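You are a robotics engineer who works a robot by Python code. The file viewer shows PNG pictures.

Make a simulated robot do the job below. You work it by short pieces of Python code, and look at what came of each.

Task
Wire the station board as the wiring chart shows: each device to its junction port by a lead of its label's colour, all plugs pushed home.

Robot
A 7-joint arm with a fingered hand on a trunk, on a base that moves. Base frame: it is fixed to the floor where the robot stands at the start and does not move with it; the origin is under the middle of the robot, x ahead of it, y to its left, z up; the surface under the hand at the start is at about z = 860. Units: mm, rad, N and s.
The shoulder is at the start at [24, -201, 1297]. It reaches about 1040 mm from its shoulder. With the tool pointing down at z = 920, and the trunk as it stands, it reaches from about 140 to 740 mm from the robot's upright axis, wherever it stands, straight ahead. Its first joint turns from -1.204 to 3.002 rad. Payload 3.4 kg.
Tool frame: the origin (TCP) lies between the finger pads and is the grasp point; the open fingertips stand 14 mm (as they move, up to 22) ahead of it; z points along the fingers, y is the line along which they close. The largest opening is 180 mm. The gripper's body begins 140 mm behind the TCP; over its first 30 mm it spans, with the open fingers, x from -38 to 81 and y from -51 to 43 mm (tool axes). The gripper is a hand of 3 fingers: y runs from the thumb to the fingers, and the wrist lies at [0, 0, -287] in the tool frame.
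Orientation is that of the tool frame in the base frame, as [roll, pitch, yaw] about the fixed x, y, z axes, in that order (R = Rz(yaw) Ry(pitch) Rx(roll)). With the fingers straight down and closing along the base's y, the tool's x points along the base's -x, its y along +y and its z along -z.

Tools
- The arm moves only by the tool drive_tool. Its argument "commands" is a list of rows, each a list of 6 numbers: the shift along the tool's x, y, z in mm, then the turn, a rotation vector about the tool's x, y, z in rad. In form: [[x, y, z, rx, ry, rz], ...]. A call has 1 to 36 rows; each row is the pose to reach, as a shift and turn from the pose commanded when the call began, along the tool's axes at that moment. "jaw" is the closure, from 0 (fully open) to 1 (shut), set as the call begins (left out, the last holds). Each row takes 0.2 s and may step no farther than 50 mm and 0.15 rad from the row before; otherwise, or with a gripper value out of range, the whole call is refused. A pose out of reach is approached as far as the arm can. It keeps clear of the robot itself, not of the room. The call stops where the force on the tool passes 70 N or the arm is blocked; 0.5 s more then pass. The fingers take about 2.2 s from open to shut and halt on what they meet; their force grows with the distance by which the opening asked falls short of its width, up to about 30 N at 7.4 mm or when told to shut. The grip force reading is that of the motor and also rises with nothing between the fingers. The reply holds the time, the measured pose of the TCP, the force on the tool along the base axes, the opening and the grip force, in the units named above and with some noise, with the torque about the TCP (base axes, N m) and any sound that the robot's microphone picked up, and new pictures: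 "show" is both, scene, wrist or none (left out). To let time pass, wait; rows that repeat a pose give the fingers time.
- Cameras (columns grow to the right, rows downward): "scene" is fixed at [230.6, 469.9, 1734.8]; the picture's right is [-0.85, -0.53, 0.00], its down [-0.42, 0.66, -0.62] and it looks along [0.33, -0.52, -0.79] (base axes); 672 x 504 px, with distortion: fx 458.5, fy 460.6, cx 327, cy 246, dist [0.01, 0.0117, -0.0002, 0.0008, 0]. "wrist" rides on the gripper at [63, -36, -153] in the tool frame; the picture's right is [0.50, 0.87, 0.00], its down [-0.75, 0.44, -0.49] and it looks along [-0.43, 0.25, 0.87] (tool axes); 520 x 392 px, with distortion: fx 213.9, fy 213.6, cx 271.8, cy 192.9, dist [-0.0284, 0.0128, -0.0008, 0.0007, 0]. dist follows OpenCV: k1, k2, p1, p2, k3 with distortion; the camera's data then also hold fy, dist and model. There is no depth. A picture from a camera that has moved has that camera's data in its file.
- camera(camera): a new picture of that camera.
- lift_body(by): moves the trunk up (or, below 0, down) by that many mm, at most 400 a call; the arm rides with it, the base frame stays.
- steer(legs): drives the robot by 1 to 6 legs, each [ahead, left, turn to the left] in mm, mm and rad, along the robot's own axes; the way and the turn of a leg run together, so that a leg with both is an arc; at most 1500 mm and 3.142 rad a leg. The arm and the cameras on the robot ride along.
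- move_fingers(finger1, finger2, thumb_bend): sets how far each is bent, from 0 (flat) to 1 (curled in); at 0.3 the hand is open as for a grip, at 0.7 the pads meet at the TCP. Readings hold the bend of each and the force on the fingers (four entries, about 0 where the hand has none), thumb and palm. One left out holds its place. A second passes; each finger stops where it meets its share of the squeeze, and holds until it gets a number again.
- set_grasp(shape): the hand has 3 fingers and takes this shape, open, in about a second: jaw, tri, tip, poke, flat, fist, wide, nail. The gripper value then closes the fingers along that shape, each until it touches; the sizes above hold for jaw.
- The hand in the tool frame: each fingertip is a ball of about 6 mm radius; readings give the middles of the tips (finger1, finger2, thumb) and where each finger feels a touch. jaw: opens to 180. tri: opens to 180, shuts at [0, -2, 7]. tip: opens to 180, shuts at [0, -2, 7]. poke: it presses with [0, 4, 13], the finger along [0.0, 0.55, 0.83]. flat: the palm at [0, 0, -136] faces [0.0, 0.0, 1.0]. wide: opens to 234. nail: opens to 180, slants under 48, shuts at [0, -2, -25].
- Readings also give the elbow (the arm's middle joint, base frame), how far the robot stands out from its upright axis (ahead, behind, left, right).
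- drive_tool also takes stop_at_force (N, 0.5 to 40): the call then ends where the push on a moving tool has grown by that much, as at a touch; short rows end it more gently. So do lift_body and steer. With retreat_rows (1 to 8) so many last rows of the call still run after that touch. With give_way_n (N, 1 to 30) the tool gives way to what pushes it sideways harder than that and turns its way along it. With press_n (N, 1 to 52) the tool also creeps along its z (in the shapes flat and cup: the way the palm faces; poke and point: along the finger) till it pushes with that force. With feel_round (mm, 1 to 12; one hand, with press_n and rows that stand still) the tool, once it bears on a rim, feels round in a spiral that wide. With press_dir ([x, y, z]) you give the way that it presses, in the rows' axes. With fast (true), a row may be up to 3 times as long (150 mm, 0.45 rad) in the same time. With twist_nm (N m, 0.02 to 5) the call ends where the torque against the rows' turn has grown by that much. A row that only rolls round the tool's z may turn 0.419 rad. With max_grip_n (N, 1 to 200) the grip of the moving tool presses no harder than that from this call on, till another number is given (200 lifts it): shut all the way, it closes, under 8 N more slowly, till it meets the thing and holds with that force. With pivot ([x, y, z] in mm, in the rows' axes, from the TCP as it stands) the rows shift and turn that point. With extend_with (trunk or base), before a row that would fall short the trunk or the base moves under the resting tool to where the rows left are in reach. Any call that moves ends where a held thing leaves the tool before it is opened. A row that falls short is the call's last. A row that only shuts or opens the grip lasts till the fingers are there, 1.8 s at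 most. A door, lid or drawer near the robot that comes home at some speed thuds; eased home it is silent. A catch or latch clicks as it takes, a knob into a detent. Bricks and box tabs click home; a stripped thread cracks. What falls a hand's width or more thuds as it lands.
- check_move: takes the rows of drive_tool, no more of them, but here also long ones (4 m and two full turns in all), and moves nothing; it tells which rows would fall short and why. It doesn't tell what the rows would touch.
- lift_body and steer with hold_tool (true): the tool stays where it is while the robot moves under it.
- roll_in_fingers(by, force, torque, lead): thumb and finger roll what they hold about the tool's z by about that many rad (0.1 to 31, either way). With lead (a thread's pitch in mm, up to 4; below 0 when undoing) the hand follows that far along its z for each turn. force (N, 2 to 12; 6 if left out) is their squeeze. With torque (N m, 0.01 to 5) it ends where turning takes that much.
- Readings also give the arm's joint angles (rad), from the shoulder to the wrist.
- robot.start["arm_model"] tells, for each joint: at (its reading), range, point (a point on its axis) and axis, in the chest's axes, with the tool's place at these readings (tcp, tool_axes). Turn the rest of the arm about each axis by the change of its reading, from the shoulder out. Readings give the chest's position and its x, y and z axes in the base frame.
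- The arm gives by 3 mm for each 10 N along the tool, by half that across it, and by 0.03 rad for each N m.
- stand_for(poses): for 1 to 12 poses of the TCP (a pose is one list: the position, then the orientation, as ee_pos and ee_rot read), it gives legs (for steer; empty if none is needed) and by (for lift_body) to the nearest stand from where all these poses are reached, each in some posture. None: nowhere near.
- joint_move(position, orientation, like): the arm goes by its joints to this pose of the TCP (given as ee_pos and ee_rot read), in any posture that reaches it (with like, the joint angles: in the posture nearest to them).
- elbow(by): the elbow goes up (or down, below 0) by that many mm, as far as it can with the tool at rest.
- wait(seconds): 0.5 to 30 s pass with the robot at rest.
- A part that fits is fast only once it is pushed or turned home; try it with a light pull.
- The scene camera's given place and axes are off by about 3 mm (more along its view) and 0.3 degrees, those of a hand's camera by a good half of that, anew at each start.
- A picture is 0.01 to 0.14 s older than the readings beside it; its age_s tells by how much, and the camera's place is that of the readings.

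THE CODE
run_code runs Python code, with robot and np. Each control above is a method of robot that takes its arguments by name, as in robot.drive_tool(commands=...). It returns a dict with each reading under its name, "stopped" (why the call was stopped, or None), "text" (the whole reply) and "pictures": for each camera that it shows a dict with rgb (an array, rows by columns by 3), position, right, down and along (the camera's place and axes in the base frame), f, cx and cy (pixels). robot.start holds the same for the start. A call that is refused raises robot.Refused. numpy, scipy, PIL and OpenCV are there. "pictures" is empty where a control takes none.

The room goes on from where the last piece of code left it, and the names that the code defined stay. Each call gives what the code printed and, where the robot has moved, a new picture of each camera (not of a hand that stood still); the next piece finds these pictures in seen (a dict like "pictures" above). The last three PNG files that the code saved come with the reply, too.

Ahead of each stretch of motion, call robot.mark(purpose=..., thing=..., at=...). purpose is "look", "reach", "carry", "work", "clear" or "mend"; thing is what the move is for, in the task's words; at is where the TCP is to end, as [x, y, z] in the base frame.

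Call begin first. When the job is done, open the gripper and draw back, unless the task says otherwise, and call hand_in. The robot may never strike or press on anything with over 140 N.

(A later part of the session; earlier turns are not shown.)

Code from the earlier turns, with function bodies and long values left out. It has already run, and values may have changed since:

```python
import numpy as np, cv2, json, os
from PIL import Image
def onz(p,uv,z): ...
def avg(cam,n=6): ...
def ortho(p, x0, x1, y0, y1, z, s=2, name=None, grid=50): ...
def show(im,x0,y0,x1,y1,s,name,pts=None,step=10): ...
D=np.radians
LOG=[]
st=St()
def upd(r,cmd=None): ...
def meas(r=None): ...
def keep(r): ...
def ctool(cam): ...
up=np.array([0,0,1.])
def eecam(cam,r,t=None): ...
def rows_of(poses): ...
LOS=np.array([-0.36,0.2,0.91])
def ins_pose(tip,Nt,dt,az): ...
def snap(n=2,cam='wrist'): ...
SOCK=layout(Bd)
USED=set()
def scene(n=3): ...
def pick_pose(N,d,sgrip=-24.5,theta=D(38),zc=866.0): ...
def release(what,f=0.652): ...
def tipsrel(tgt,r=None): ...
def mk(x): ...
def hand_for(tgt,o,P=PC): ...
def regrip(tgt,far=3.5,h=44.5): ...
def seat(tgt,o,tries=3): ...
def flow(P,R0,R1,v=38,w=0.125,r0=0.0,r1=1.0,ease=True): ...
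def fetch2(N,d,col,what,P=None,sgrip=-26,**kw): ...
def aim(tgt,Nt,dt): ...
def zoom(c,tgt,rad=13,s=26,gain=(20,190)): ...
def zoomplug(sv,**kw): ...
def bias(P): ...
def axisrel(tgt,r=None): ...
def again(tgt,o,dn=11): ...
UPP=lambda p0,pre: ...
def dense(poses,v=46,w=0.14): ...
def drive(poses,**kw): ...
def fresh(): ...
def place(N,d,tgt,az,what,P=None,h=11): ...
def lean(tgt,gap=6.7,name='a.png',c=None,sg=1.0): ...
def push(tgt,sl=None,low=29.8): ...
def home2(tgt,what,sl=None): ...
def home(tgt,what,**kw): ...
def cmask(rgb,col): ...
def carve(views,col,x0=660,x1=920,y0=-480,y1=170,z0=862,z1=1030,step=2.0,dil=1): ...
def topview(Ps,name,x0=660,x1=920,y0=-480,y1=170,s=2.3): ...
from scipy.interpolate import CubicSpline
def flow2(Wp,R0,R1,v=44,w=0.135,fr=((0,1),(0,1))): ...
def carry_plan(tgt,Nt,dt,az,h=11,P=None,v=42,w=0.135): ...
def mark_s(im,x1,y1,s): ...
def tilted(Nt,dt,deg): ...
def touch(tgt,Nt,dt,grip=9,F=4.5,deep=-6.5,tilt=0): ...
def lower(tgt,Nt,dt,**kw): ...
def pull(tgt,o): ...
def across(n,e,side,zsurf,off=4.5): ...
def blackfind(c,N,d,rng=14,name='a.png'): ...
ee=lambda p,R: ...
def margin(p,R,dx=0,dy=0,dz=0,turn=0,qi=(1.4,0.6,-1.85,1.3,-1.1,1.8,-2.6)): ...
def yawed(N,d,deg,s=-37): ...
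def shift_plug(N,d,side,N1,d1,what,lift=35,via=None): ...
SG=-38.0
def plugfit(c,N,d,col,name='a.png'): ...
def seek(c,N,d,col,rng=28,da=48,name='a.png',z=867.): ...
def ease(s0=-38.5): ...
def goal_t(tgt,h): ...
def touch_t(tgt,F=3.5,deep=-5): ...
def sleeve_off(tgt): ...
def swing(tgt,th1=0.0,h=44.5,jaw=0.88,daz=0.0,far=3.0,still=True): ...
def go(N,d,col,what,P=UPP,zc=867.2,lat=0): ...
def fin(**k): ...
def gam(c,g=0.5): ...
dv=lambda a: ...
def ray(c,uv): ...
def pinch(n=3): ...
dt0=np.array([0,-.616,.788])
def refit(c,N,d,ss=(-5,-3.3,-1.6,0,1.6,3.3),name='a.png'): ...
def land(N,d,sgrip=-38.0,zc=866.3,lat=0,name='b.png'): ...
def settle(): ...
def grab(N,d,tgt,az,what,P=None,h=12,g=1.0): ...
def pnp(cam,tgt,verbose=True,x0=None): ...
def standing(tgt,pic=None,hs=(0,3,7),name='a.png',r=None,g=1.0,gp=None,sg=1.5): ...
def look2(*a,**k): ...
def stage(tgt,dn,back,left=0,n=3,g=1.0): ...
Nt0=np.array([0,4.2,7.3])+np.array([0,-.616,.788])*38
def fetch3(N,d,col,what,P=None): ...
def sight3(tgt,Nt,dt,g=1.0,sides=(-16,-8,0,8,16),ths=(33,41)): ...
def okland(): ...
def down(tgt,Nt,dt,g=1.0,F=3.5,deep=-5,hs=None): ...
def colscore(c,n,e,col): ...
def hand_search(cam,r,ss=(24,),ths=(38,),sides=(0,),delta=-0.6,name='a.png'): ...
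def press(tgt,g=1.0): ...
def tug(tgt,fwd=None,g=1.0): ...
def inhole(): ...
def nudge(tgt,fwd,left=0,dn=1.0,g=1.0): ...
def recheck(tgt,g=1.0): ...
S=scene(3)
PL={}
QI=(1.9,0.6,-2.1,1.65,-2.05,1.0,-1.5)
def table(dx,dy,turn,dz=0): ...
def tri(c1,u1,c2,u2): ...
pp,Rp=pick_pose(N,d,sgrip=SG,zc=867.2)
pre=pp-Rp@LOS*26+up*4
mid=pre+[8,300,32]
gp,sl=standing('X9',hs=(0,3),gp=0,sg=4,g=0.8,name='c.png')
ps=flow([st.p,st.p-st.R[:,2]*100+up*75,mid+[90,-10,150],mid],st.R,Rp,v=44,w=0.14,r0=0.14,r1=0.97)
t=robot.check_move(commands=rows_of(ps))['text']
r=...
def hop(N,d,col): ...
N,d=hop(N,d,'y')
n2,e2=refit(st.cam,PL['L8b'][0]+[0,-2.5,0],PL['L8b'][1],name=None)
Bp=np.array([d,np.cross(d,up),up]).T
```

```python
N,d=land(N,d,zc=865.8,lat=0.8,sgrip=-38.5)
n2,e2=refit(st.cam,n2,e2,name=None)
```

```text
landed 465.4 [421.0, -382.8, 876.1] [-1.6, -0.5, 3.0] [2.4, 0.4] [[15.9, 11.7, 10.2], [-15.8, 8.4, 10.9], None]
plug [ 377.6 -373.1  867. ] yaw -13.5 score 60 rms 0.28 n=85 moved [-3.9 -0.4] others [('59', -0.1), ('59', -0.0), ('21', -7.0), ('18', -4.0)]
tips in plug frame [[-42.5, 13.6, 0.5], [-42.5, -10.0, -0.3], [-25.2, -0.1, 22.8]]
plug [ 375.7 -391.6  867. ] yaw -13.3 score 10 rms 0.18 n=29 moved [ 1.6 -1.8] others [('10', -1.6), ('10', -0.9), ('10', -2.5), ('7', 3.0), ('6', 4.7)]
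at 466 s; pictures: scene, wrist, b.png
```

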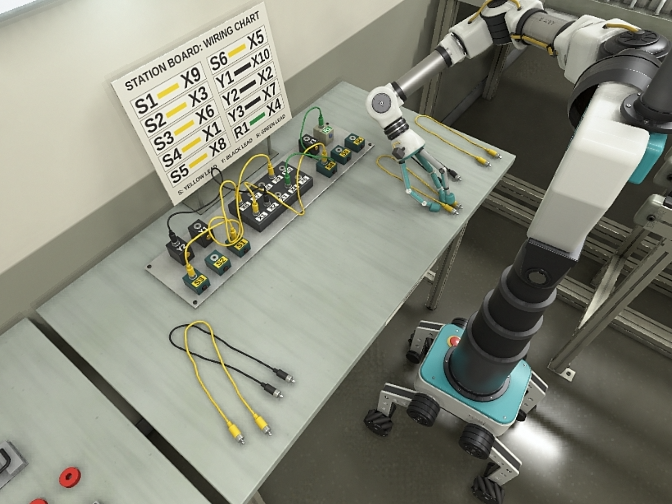

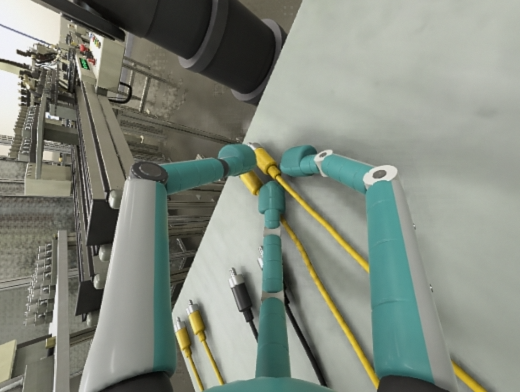

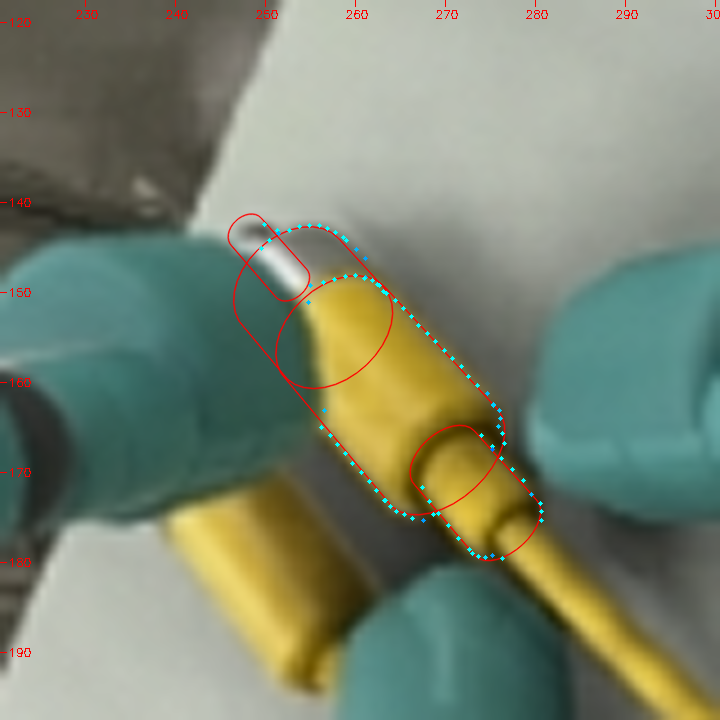

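```python
c=snap(2);st.cam=c;n,e=refit(c,N,d,ss=(-3,-1.5,0,1.5),name='b.png')
p,R=meas();T=(np.array(st.r['fingertips'])@R.T+p-n)@np.array([e,np.cross(e,up),up]).T;print(T.round(1).tolist(),st.r['ee_rot'],st.p)
seek(scene(3),N,d,'y',rng=6,da=10,name='a.png');
```

```text
plug [ 375.7 -372.5  867. ] yaw -13.2 score 59 rms 0.27 n=87 moved [-1.9  0.6] others [('58', 0.1), ('40', -1.5), ('33', -5.1)]
[[-44.5, 13.3, 0.5], [-44.4, -10.3, -0.3], [-27.2, -0.3, 22.8]] [-2.232, -0.001, 1.341] [ 420.58 -381.87  875.93]
plug [ 375.1 -370.8  867. ] yaw -12.9 match 29 rms 0.41 n=134 moved [-2.5  2.2]
at 467 s; pictures: b.png, a.png
```

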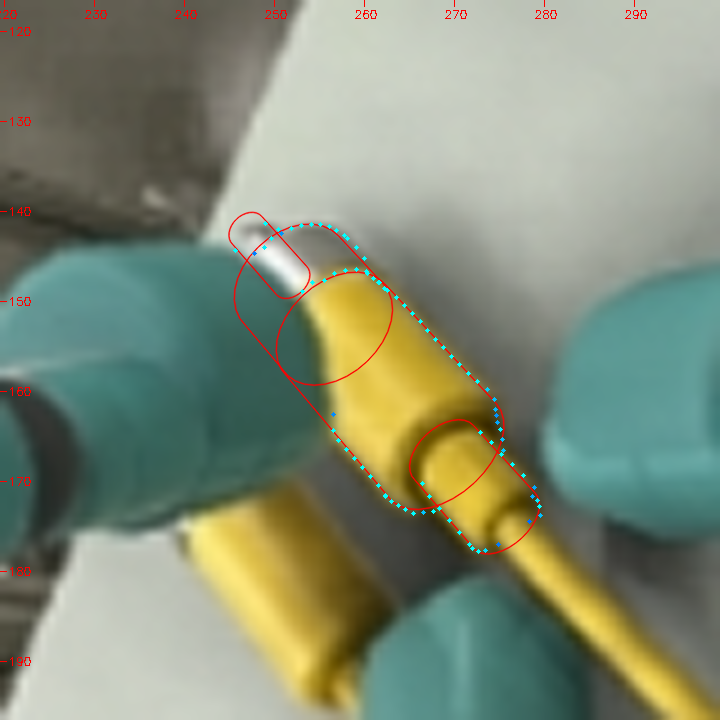

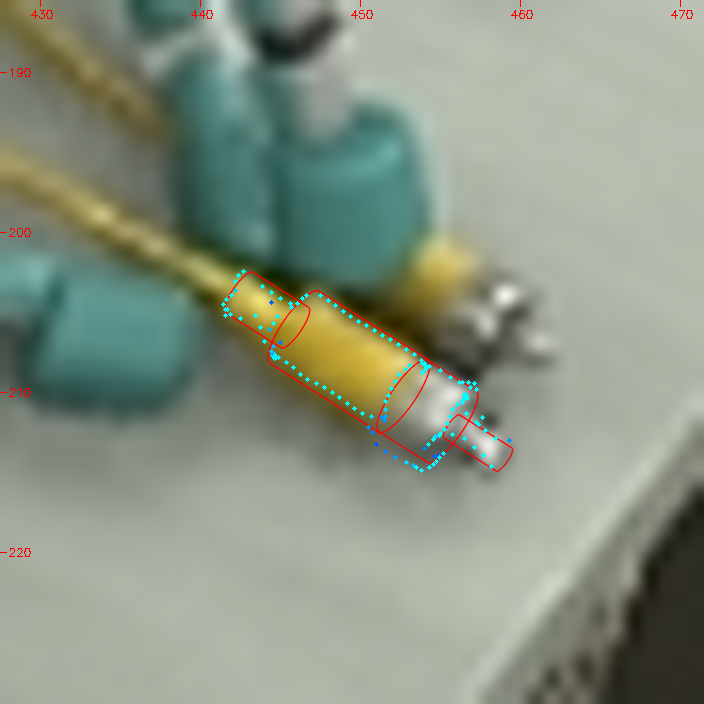

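```python
c=snap(1);N,d=refit(c,n,e,ss=(-1.5,0,1.5,3),name=None)
def follow(N,d,sgrip=-37.5,zc=865.8,lat=0):
    p0=st.p.copy();pp,Rp=pick_pose(N,d,sgrip=sgrip,zc=zc);pp=pp+np.cross(up,-d)*lat
    robot.mark(purpose='mend',thing='plug that has crept forward',at=[float(v) for v in pp])
    r=drive([(p0+up*3.5+(pp-p0)*0.15,Rp),(pp+up*4+(p0-pp)*0.15,Rp),(pp+up*1.8+d*0.6,Rp),(pp,Rp)],show='wrist');print('landed',r['time'],r['ee_pos'],r['force'],r['finger forces'][:2],r.get('touch'))
    c=eecam(r['pictures']['wrist'],r);st.cam=c;n,e=refit(c,N,d,ss=(-3,-1.5,0,1.5,3),name='b.png')
    p,R=meas();st.T=(np.array(r['fingertips'])@R.T+p-n)@np.array([e,np.cross(e,up),up]).T;print('tips in plug frame',st.T.round(1).tolist());return n,e
if np.linalg.norm(N-n)<2.5: N,d=follow(N,d,sgrip=-37.0,lat=0.3)
```

```text
plug [ 375.7 -372.5  867. ] yaw -13.2 score 59 rms 0.27 n=87 moved [-0.  0.] others [('58', 0.2), ('57', 0.4), ('52', 1.0)]
landed 467.8 [417.8, -382.5, 880.7] [-0.4, 0.6, 0.5] [0.1, 0.0] None
plug [ 373.1 -372.6  867. ] yaw -13.5 score 64 rms 0.33 n=97 moved [-2.6 -0.2] others [('63', -0.0), ('63', -0.0), ('42', -1.2), ('31', -3.0)]
tips in plug frame [[-43.8, 13.9, 5.1], [-43.8, -9.7, 4.3], [-26.5, 0.1, 27.4]]
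at 468 s; pictures: scene, wrist, b.png
```

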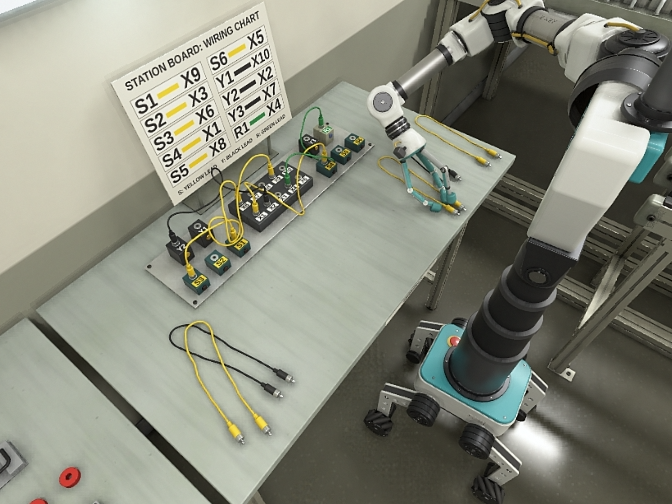

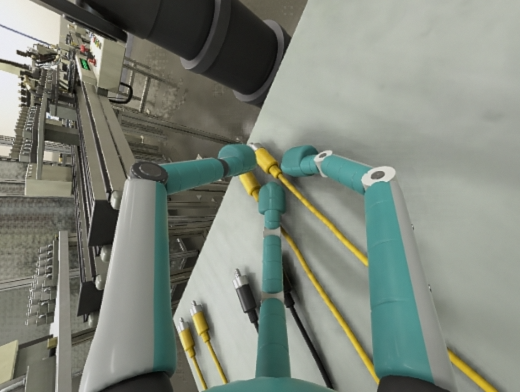

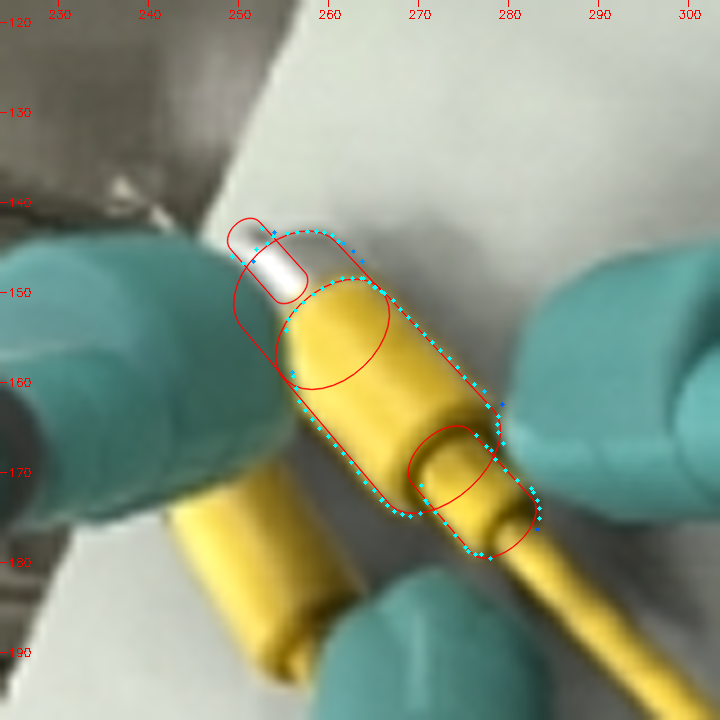

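```python
print(st.r['text']);print('cmd',st.p)
for L in LOG[-6:]: print(L['time'],L['ee_pos'],L['ee_rot'],L['chest position'],L['robot x, y, heading'],L['joint angles'])
rc=robot.camera(camera='wrist');print(rc.keys());print(rc['text'][:400])
S1=scene(4);a=ortho(S,300,760,-700,-300,867,s=1.8);b=ortho(S1,300,760,-700,-300,867,s=1.8);Image.fromarray(np.hstack([a,b])).save('s.png')
```

```text
time: 467.8
ee_pos: [417.8, -382.5, 880.7]
ee_rot: [-2.232, -0.001, 1.341]
force: [-0.4, 0.6, 0.5]
moment: [0.02, 0.0, -0.02]
opening: 16.1
grip_force: 0.0
shape: fingers
bend: [0.66, 0.67, 0.63]
finger forces: [0.1, 0.0, 0.0, 0.0, 0.0, 0.1]
fingertips: [[13.0, 5.6, 6.8], [-10.6, 6.2, 7.4], [-0.6, -22.7, 6.8]]
joint angles: [1.391, 0.78, -1.991, 1.658, -0.969, 1.503, -2.211]
elbow: [463.3, -704.3, 1208.0]
joints allow a turn about the tool's z of: [5.411, -0.873]
trunk travel left (down, up): [-382.0, 160.0]
robot x, y, heading: [148.5, -253.2, -0.003]
stands out: [569.0, 282.0, 265.0, 540.0]
chest position: [161.9, -258.5, 1277.5]
chest axes: [[0.9997, -0.0027, -0.0236], [0.0028, 1.0, 0.0043], [0.0236, -0.0044, 0.9997]]
stopped in row 4: the held thing left the tool; the commanded pose is now the measured one
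cmd [ 417.8 -382.5  880.7]
456.1 [820.7, -199.0, 944.2] [2.472, -0.101, 0.814] [162.3, 44.2, 1276.7] [153.8, 51.1, 0.001] [1.817, 0.635, -2.066, 1.655, -2.122, 1.29, -1.169]
460.0 [445.7, -75.0, 930.9] [-2.234, 0.002, 1.307] [161.5, 44.0, 1276.3] [153.8, 51.1, 0.001] [1.473, 0.798, -1.957, 1.663, -0.899, 1.567, -2.159]
462.7 [444.5, -381.9, 932.2] [-2.234, 0.002, 1.301] [160.6, -259.6, 1276.0] [150.1, -255.6, -0.008] [1.475, 0.799, -1.957, 1.665, -0.899, 1.569, -2.159]
464.0 [436.1, -376.5, 900.1] [-2.232, 0.001, 1.32] [161.9, -258.9, 1274.8] [148.6, -253.1, -0.003] [1.419, 0.773, -1.965, 1.637, -0.935, 1.539, -2.189]
465.4 [421.0, -382.8, 876.1] [-2.232, -0.001, 1.341] [161.5, -258.6, 1274.8] [148.6, -253.2, -0.003] [1.375, 0.778, -1.976, 1.642, -0.976, 1.513, -2.215]
467.8 [417.8, -382.5, 880.7] [-2.232, -0.001, 1.341] [161.9, -258.5, 1277.5] [148.5, -253.2, -0.003] [1.391, 0.78, -1.991, 1.658, -0.969, 1.503, -2.211]
dict_keys(['stopped', 'text', 'taken', 'pictures'])
taken
at 470 s; pictures: s.png
```

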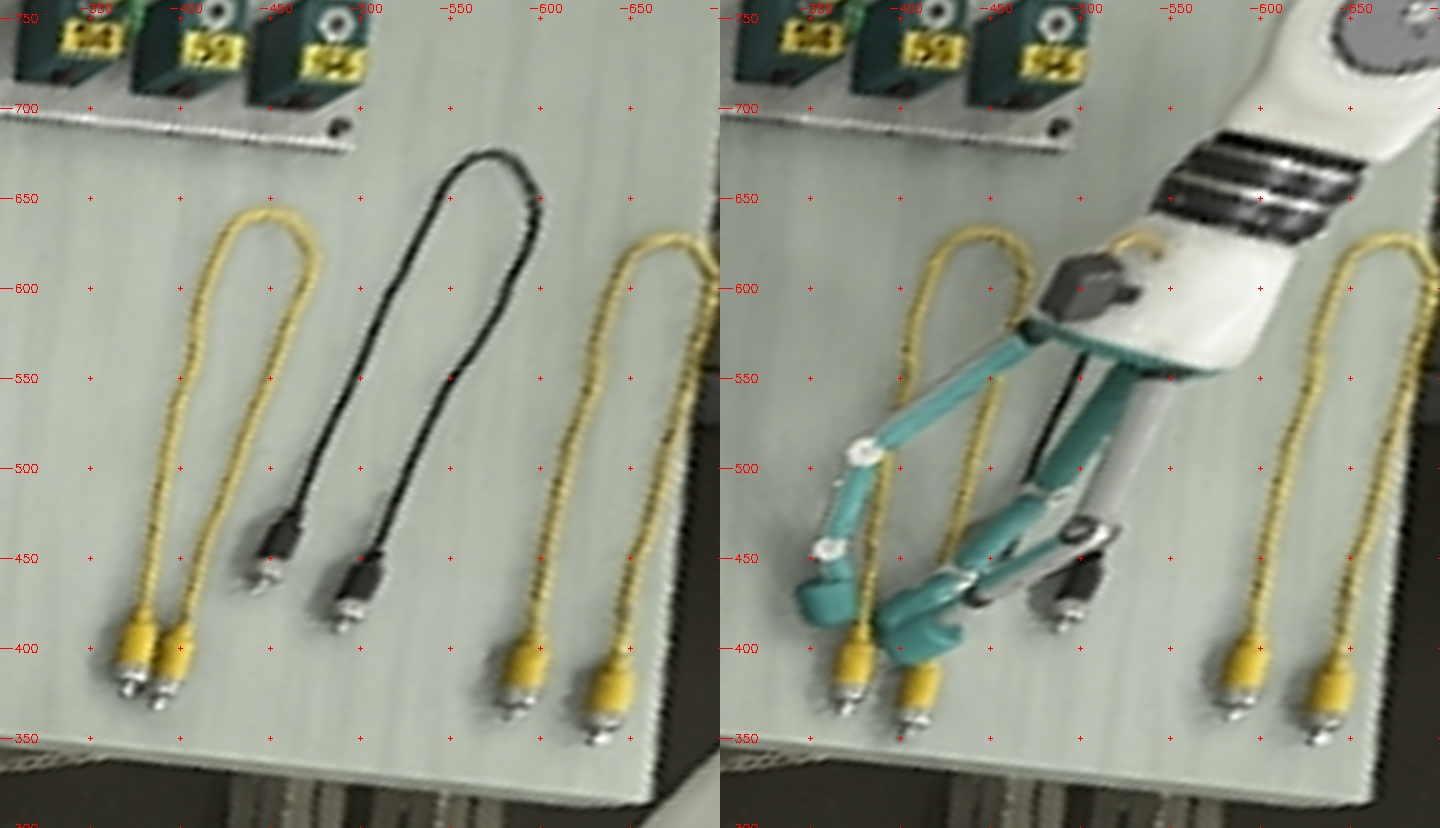

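```python
c=snap(1);N1,d1=seek(c,N,d,'y',rng=8,da=15,name=None);N1,d1=refit(c,N1,d1,name=None)
c=snap(1);N,d=refit(c,N1,d1,ss=(-1.5,0,1.5),name='a.png')
if np.linalg.norm(N-N1)<1.0:
    st.p,st.R=meas();p0=st.p.copy();pp,Rp=pick_pose(N,d,sgrip=-37.5,zc=865.8)
    robot.mark(purpose='mend',thing='plug that has crept forward',at=[float(v) for v in pp])
    r=drive([((p0+pp)/2+up*2.2,Rp),(pp+up*3.5+d*0.8,Rp),(pp+up*1.5+d*0.6,Rp),(pp,Rp)],show='wrist');print('landed',r['time'],r['stopped'],r['ee_pos'],r['force'],r['finger forces'][:2],r.get('touch'))
    c=eecam(r['pictures']['wrist'],r);st.cam=c;N,d=refit(c,N,d,ss=(-3,-1.5,0,1.5,3),name='b.png')
    p,R=meas();st.T=(np.array(r['fingertips'])@R.T+p-N)@np.array([d,np.cross(d,up),up]).T;print('tips in plug frame',st.T.round(1).tolist())
    show(scene(3)['rgb'].astype(np.uint8),200,110,380,250,6,'c.png')
```

```text
plug [ 363.8 -369.8  867. ] yaw -14.5 match 32 rms 0.44 n=71 moved [-9.3  2.9]
plug [ 369.4 -372.3  867. ] yaw -12.4 score 58 rms 0.33 n=91 moved [ 5.6 -2.5] others [('48', 1.4), ('37', 5.0), ('36', 8.4), ('35', 6.9), ('33', 6.4)]
plug [ 369.5 -372.2  867. ] yaw -12.5 score 59 rms 0.32 n=90 moved [0.1 0. ] others [('58', 0.1), ('57', 0.5)]
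landed 471.5 None [408.5, -380.2, 875.8] [-0.6, -0.6, 4.2] [2.8, 1.7] [[16.1, 12.1, 9.7], [-13.3, 10.7, 11.5], None]
plug [ 370.  -373.1  867. ] yaw -12.2 score 61 rms 0.27 n=84 moved [ 0.5 -0.9] others [('60', -0.1), ('59', 0.1), ('57', 0.4), ('47', 2.4)]
tips in plug frame [[-37.3, 14.2, 0.2], [-37.0, -9.4, -0.6], [-19.8, 0.7, 22.6]]
at 472 s; pictures: scene, wrist, a.png, b.png, c.png
```

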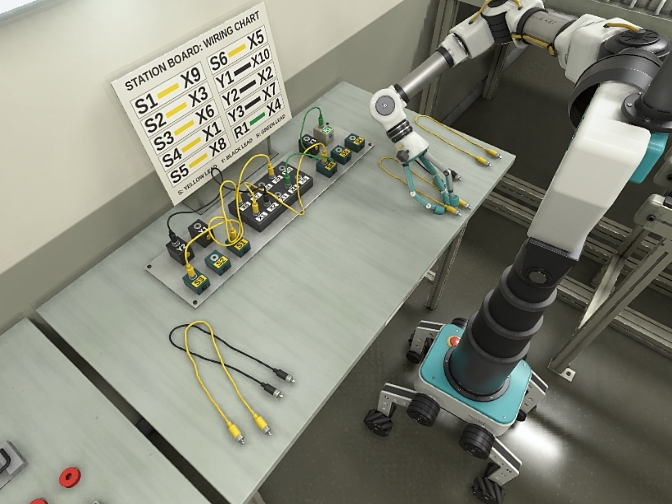

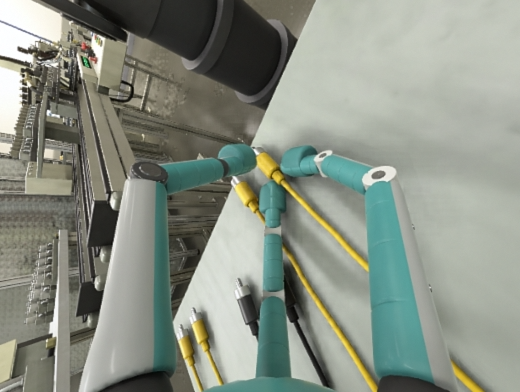

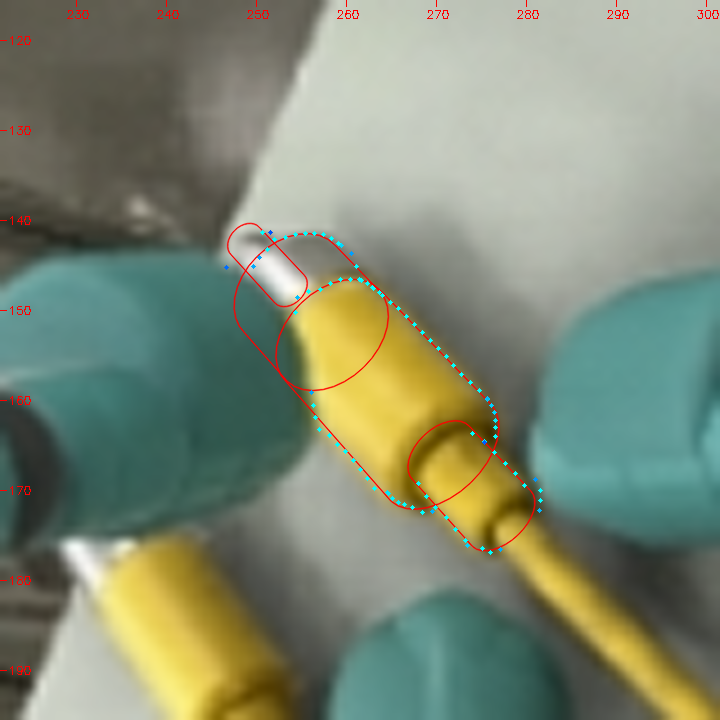

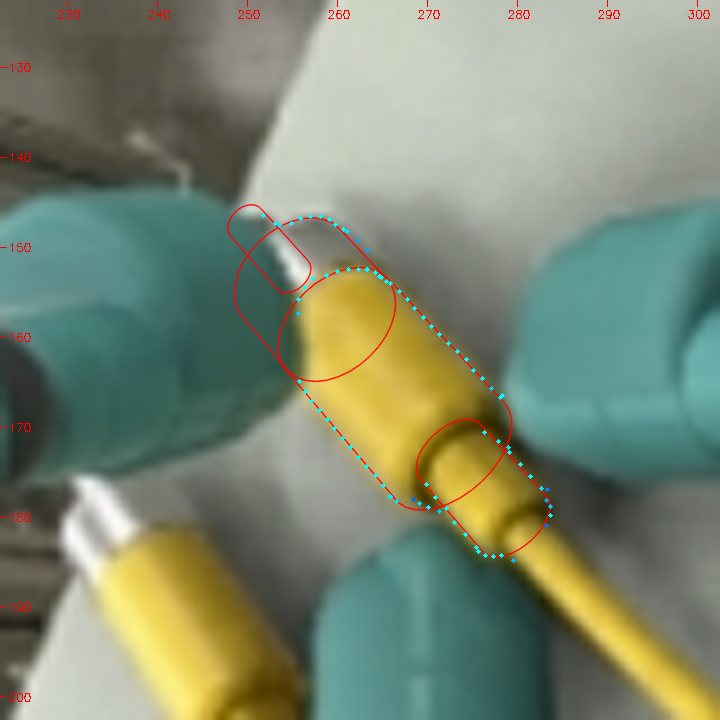

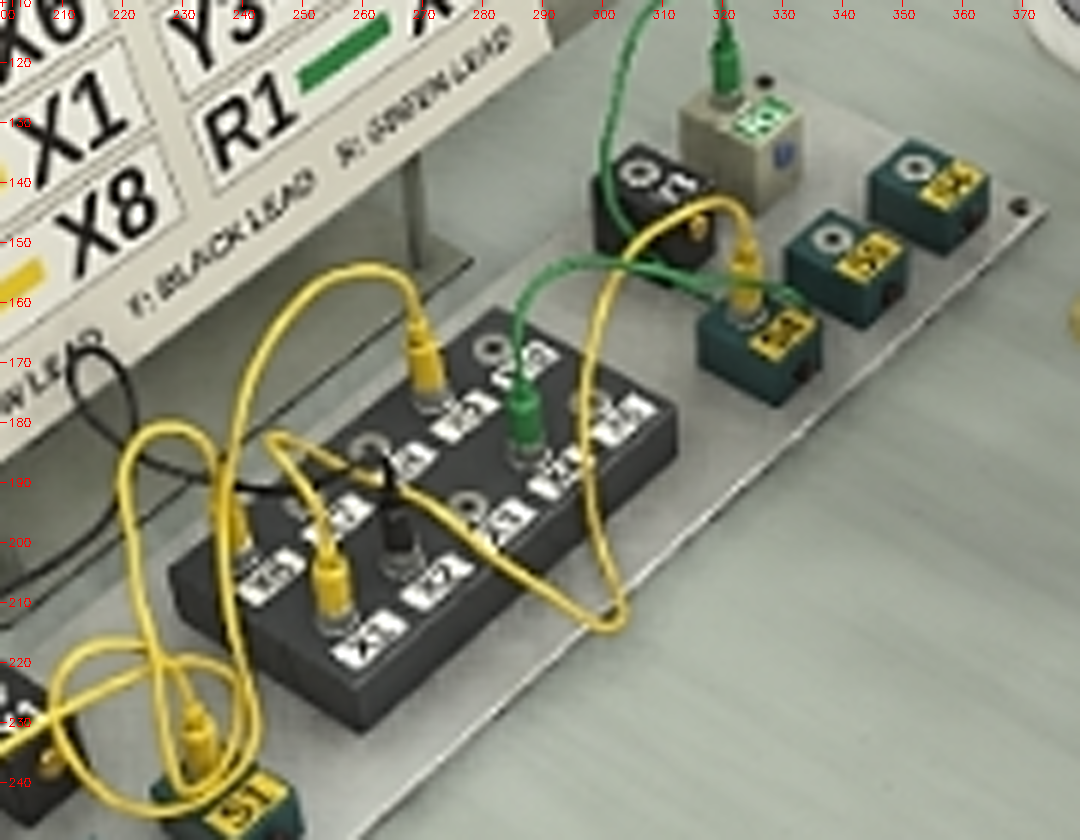

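```python
def path3(c1,pts1,c2,poly2):
    """3D points of a cable: pixels in one view against a polyline in another"""
    poly2=np.array(poly2,float);t=np.r_[0,np.cumsum(np.linalg.norm(np.diff(poly2,axis=0),axis=1))];q=CubicSpline(t,poly2)(np.linspace(0,t[-1],400))
    for u in pts1:
        res=[tri(c1,u,c2,v) for v in q[::2]];k=int(np.argmin([x[1] for x in res]));print(u,res[k],q[::2][k].round(0))
cw=st.sv2[0];S1=scene(3)
path3(cw,[(300,190),(322,185),(333,150),(328,110),(305,60),(275,20)],S1,[(270,163),(268,157),(262,154),(254,156),(246,165),(240,180),(238,200),(240,218),(242,230)])
print('black');path3(cw,[(190,100),(193,70),(205,42),(230,18)],S1,[(265,192),(263,186),(258,187),(248,191),(235,190),(222,183)])
print('loop');path3(cw,[(150,125),(200,95),(235,70),(260,40),(255,10)],S1,[(300,214),(285,203),(268,192),(256,187),(247,182),(245,184),(252,192)])
```

```text
(300, 190) (array([ 729.,    4., 1101.]), 0.0) [240. 182.]
(322, 185) (array([ 834., -179.,  990.]), 0.1) [260. 154.]
(333, 150) (array([ 848., -162.,  984.]), 0.3) [252. 158.]
(328, 110) (array([ 848., -138.,  979.]), 0.1) [246. 165.]
(305, 60) (array([ 659.,  -14., 1175.]), 0.1) [270. 160.]
(275, 20) (array([ 851., -104.,  934.]), 0.1) [239. 186.]
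black
(190, 100) (array([ 786., -111.,  962.]), 0.3) [260. 186.]
(193, 70) (array([ 792., -102.,  962.]), 0.3) [256. 188.]
(205, 42) (array([803., -97., 954.]), 0.2) [252. 190.]
(230, 18) (array([823., -96., 939.]), 0.2) [245. 191.]
loop
(150, 125) (array([ 767., -125.,  936.]), 0.2) [271. 193.]
(200, 95) (array([ 797., -122.,  937.]), 0.3) [261. 190.]
(235, 70) (array([ 809., -108.,  961.]), 0.3) [252. 184.]
(260, 40) (array([ 824., -102.,  959.]), 0.0) [245. 183.]
(255, 10) (array([813., -89., 976.]), 2.3) [245. 184.]
at 472 s; pictures: none, as the robot has not moved
```

```python
P=dict(via=[(450,-368,945),(580,-280,1020),(720,-178,1008)],last=(-30,2,17),fr=((0,.03,.8,1),(0,0,1,1)))
st.col='y'
Nt,dt=grab(N,d,'X8',D(6),'first plug of a yellow lead, to X8',P=P,g=0.8)
```

```text
473.7 [0.69, 0.68, 0.63] [2.9, 4.4] [[8.5, 5.1, 7.3], [-10.6, 4.7, 7.4]] [[3.6, 5.5, 7.1], [-6.4, 7.1, 9.8], None] z [866.3 866.5] Fz 2.63
   474.7 [0.68, 0.69, 0.63] [6.2, 4.7] [[9.2, 3.8, 9.4], [-8.1, 3.5, 7.7]] [[4.5, 5.3, 10.5], [-2.2, 5.1, 8.3], None] z [866.8 868.1] Fz 0.87
half width 8.7 centre 0.5 tips z [866.8 868.1] landing z 866.8
expected side -5
carried 479.0 None [821.8, -163.6, 963.8] ff [5.1, 4.9, 0.1, 0.1, 0.0, 0.0] [[7.4, 8.4, 9.4], [-7.8, 3.4, 8.0], [-0.6, -22.7, 6.8]] [[3.9, 7.7, 8.7], [-4.0, 5.5, 8.6], None] q [1.792, 0.079, -1.965, 1.422, -2.021, 1.18, -1.384]
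score 73 (colour 86) N [  8.91 -15.96  36.14] theta 38.6 side 14.2 tip [ 11.37 -22.    43.72] off x 0.2 n 0.0 s -36.2 rms 0.27 n=83
score 72 (colour 86) N [  8.98 -15.95  36.08] theta 38.4 side 14.5 tip [ 11.48 -21.97  43.67] off x 0.1 n -0.1 s -36.2 rms 0.27 n=82
score 61 (colour 85) N [  7.84 -15.38  39.45] theta 34.3 side 11.8 tip [  9.89 -20.9   47.53] off x 0.2 n -0.2 s -38.2 rms 0.37 n=86
pnp [-0.17  2.26 -0.98  3.55 -0.17  2.93] {'X3': 0.1, 'X8': 0.09, 'X10': 0.04} TCP shift [ 0.08  2.95 -1.24]
tip - socket [ 2.1 17.2 15.2] pin dir [ 0.06  0.32 -0.94] 2.6 s
at 479 s; pictures: scene, wrist, a.png
```

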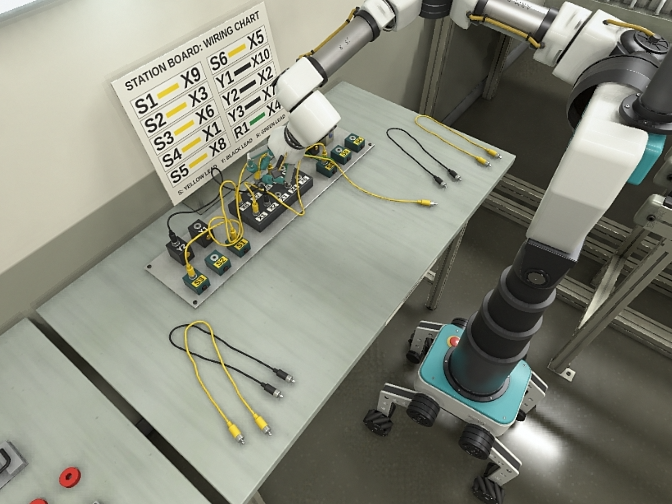

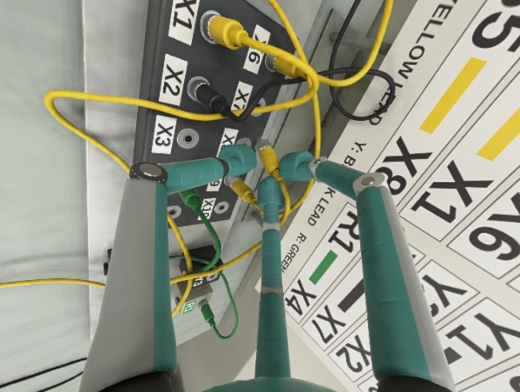

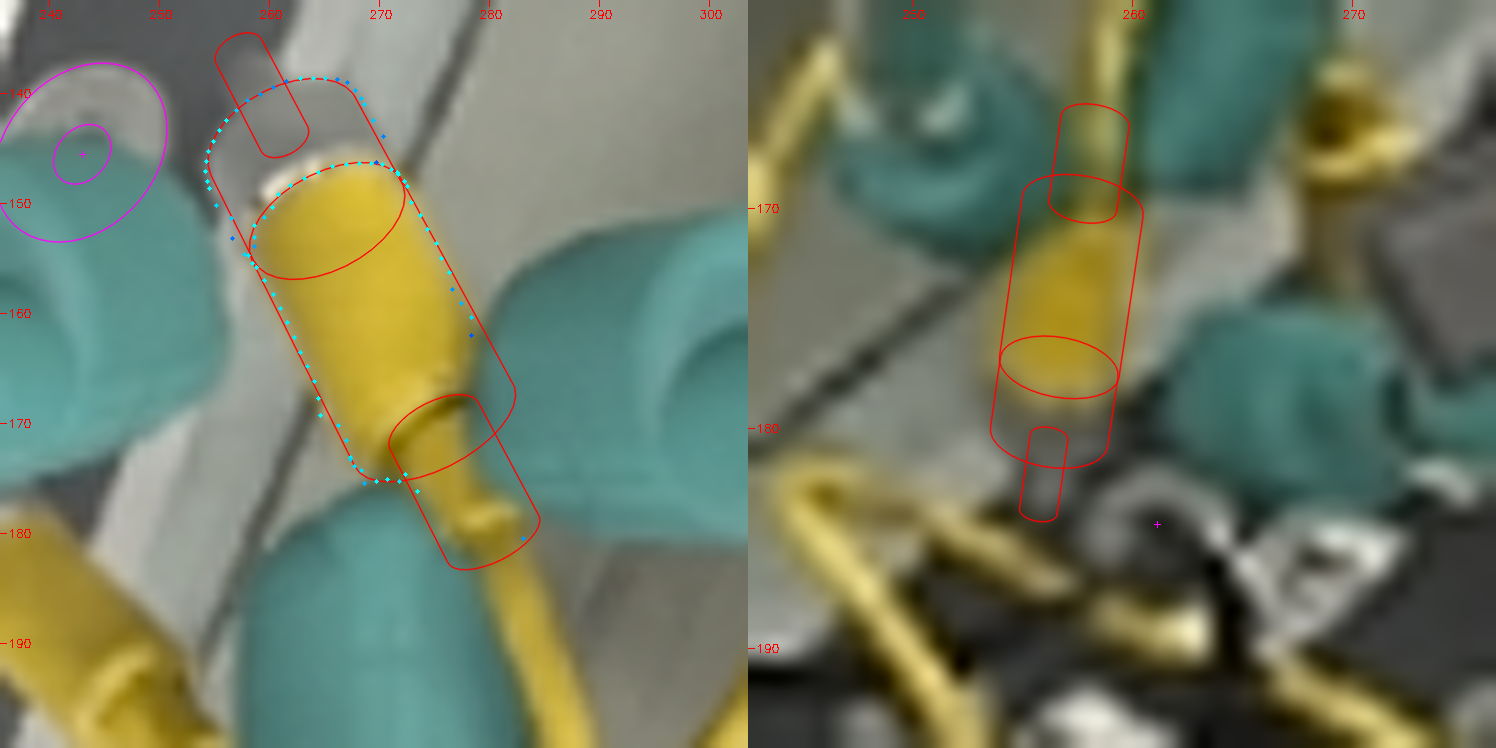

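```python
def redp(): st.dp=(st.dp+ctool(st.cam)[0]-meas()[0])/2
r=down('X8',Nt,dt,g=0.8)
if r and inhole():
    redp();st.o=tipsrel('X8')
    if press('X8',g=0.8): tug('X8',g=0.8)
```

```text
touched 481.8 None [822.2, -167.5, 947.5] F [1.1, -1.0, 2.4] ff [5.2, 5.2, 0.0, 0.0, 0.1, 0.1] [[6.0, 9.6, 9.2], [-7.8, 3.4, 8.0], [-0.6, -22.7, 6.8]]
tip - socket by the readings [ 0.5  1.1 -3.2] []
   pinch rel socket (toward hand, left, up) [-1.   0.7 44. ] half width 6.9 F [1.1, -1.0, 2.4] ff [5.2, 5.2] 0.1 []
score 69 (colour 86) N [  7.98 -15.58  35.96] theta 40.8 side 14.0 tip [ 10.39 -21.93  43.3 ] off x 0.1 n 1.1 s -36.2 rms 0.26 n=75
score 64 (colour 78) N [  7.87 -15.91  36.94] theta 38.4 side 11.5 tip [  9.86 -22.    44.62] off x 1.4 n 0.0 s -37.1 rms 0.31 n=85
score 59 (colour 78) N [  7.67 -15.74  38.23] theta 38.0 side 12.3 tip [  9.79 -21.75  45.93] off x 0.5 n 0.7 s -38.0 rms 0.32 n=80
pnp [-0.42  1.51 -0.95  2.52 -1.08  1.69] {'X3': 0.17, 'X8': 0.06, 'S5': 0.02} TCP shift [-0.23  1.94 -0.95]
by the picture: tip (toward hand, left, up) [-0.3 -0.6 -2.3] sleeve [-1.6  0.2 43.7]
   pinch rel socket (toward hand, left, up) [-0.8  0.1 44.1] half width 6.9 F [1.1, -1.0, 2.4] ff [5.2, 5.2] 0.1 []
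482.8 None [[5.5, 12.3, 8.8], [-7.5, 4.5, 9.0]]
   pinch rel socket (toward hand, left, up) [-0.9  1.5 39. ] half width 6.5 F [0.5, -1.1, 8.4] ff [4.9, 7.4] 0.1 []
no rings
score 39 gap 4.3 rms 0.32 sleeve (toward hand, left, up) [-3.9  2.2 40.1]
483.9 None [[3.7, 13.9, 7.9], [-10.7, 6.2, 9.3]]
   pinch rel socket (toward hand, left, up) [-0.8 -3.1 36.8] half width 7.2 F [-0.2, -1.2, 15.3] ff [7.6, 10.3] 0.0 []
pnp [-1.12  1.94 -0.53  2.84 -1.45  1.57] {'X3': 0.14, 'X8': 0.05} TCP shift [-0.92  2.38 -0.5 ]
score 33 gap 2.5 rms 0.38 sleeve (toward hand, left, up) [-3.6 -4.2 38.1]
485.3 None [[3.0, 15.4, 8.3], [-12.3, 9.6, 8.8]]
   pinch rel socket (toward hand, left, up) [ 0.8  0.2 33.2] half width 7.7 F [-2.0, -0.3, 17.0] ff [6.5, 11.5] 0.1 ['heard: snap']
no rings
score 43 gap -1.6 rms 0.42 sleeve (toward hand, left, up) [-5.7  0.3 33.9]
   pinch rel socket (toward hand, left, up) [-4.7 -0.5 41.1] half width 7.9 F [-0.9, 0.9, -1.0] ff [2.0, 1.6] 0.1 []
pnp [-0.43  1.06 -0.92  2.6   0.05  1.62] {'X8': 0.04} TCP shift [-0.34  1.49 -1.08]
score 59 gap 1.3 rms 0.31 sleeve (toward hand, left, up) [-1.8 -1.7 37.2]
at 487 s; pictures: scene, wrist, b.png, a.png, c.png
```

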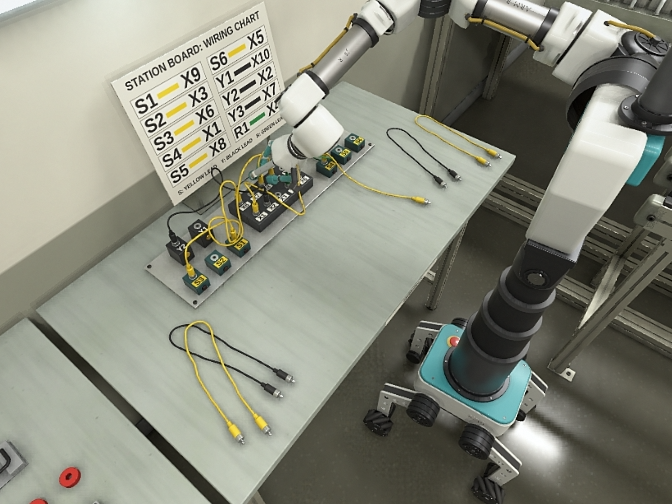

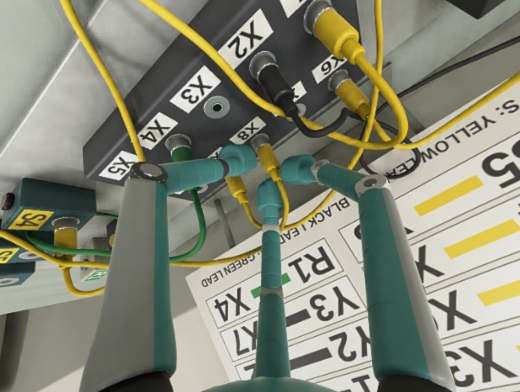

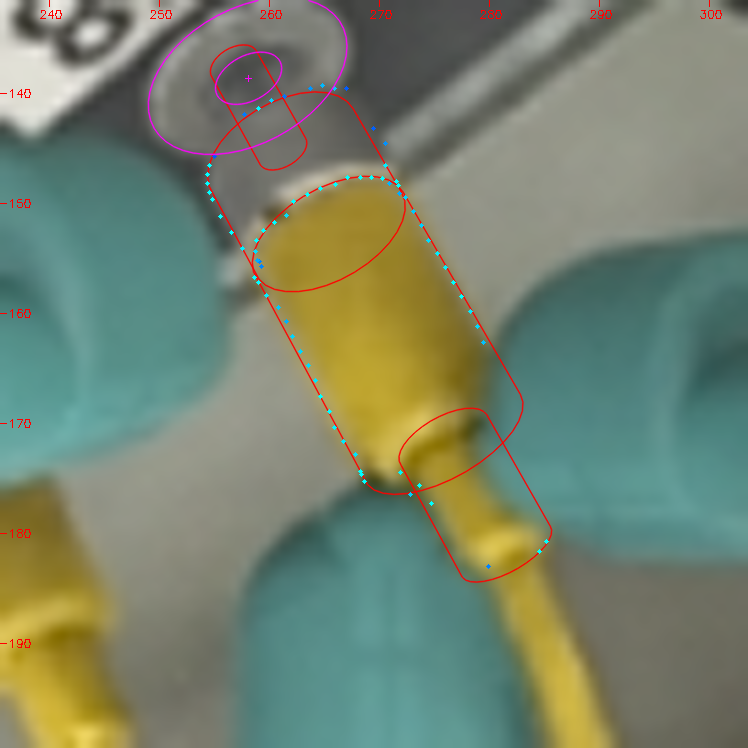

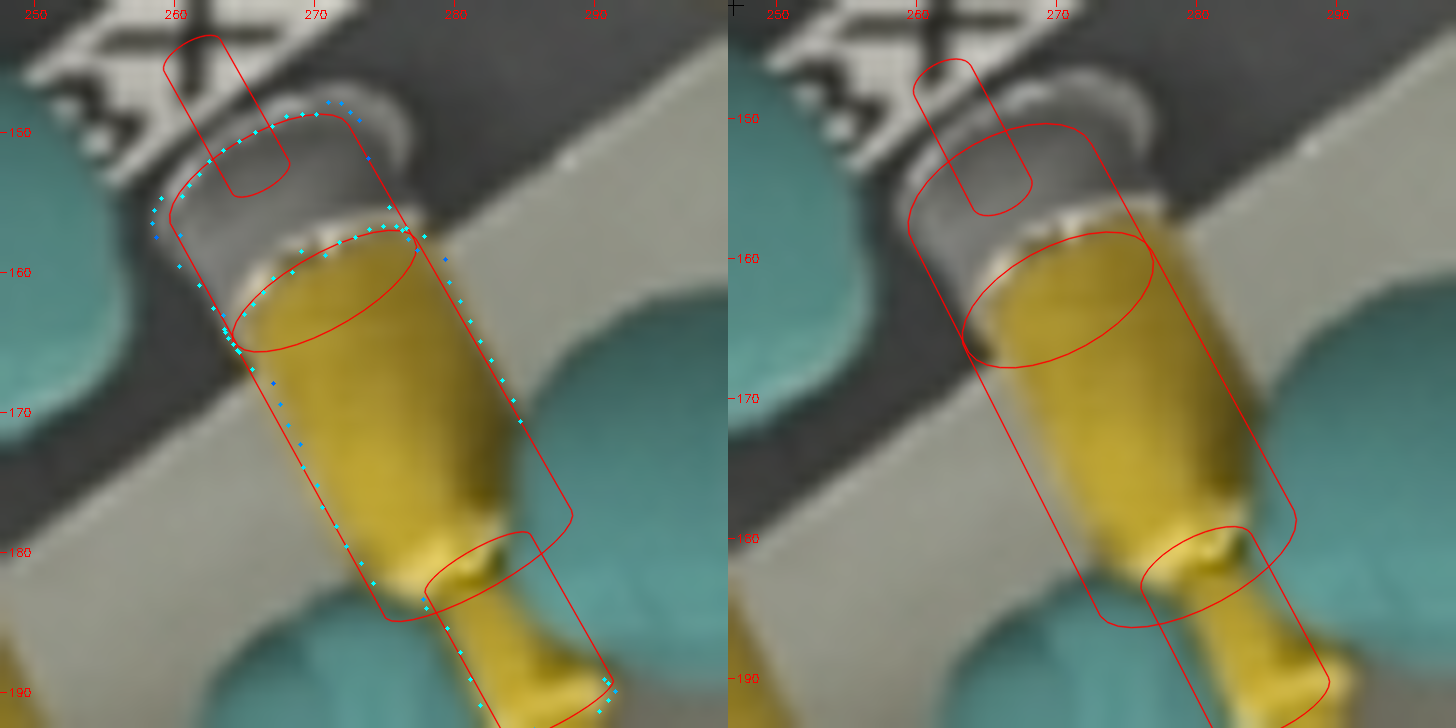

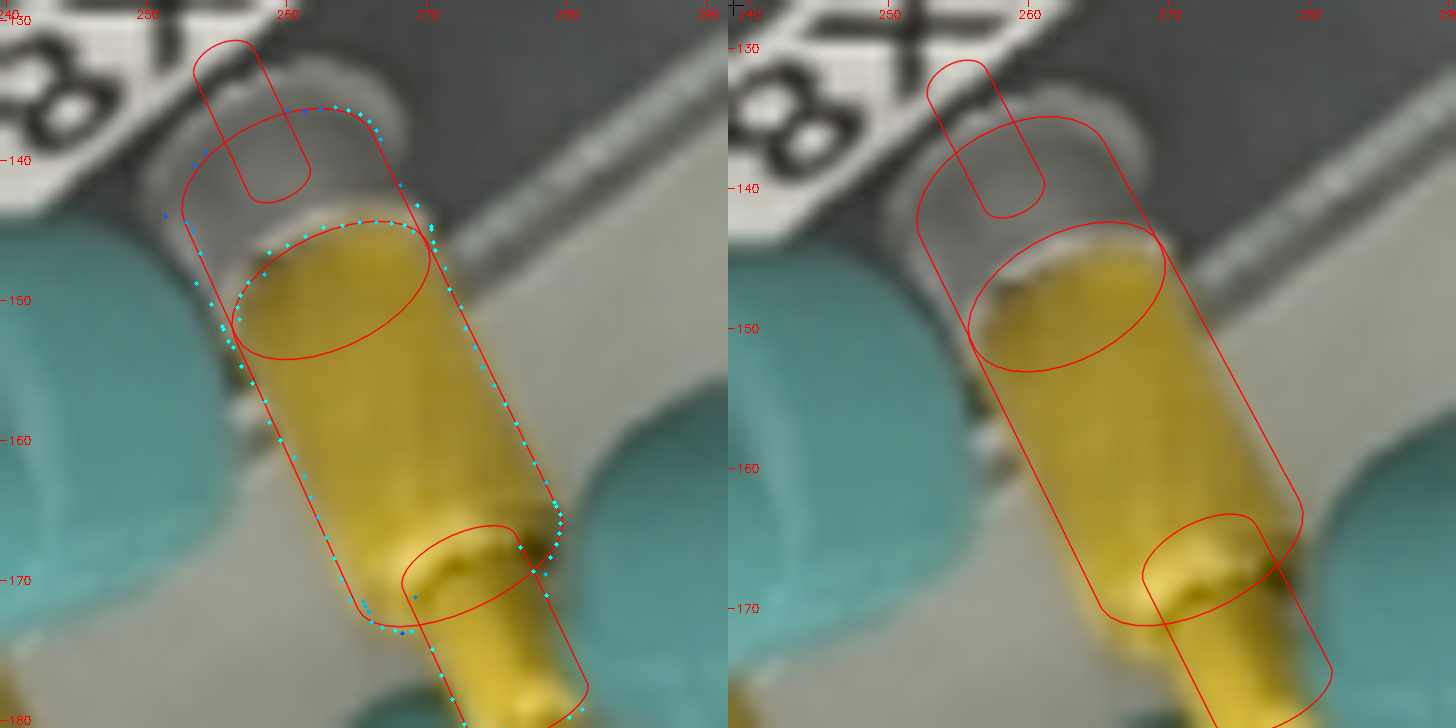

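```python
USED.add('X8');release('yellow plug in X8',0.662)
W=avg('wrist',3);standing('X8',pic=W,hs=(0,3),gp=0,sg=4,g=0.8,name='c.png')
for k in ('X9','X2','X1','X6','X4'):
    print(k,end=' ');standing(k,pic=W,hs=(0,),gp=0,sg=4,g=0.8,name=None)
S=scene(3);ortho(S,300,900,-700,-200,867,s=1.8,name='s.png')
q=onz(S,(428,202),867);print(q)
N,d=seek(S,q,dv(10),'y',rng=24,da=40,name='a.png')
```

```text
open [[12.8, 7.2, 6.5], [-13.2, 6.2, 6.9], [-0.6, -22.7, 6.8]] [0.0, 0.0, 0.1, 0.0, 0.0, 0.0]
no rings
score 60 gap 1.0 rms 0.30 sleeve (toward hand, left, up) [-3.4 -0.5 36.8]
X9 no rings
score 34 gap 0.8 rms 0.35 sleeve (toward hand, left, up) [-2.3  2.1 36.7]
X2 no rings
score 37 gap -1.3 rms 0.46 sleeve (toward hand, left, up) [-4.1  0.9 34.4]
X1 no rings
score 43 gap 2.1 rms 0.49 sleeve (toward hand, left, up) [ 2.2  0.9 38.1]
X6 no rings
score 45 gap -1.7 rms 0.42 sleeve (toward hand, left, up) [-4.5  4.  33.8]
X4 no rings
score 35 gap -2.1 rms 0.36 sleeve (toward hand, left, up) [-6.3 -2.9 33.2]
[ 449.5  -366.19  867.  ]
plug [ 466.1 -373.9  867. ] yaw 20.5 match 27 rms 0.42 n=123 moved [16.5 -7.7]
at 488 s; pictures: scene, wrist, c.png, s.png, a.png
```

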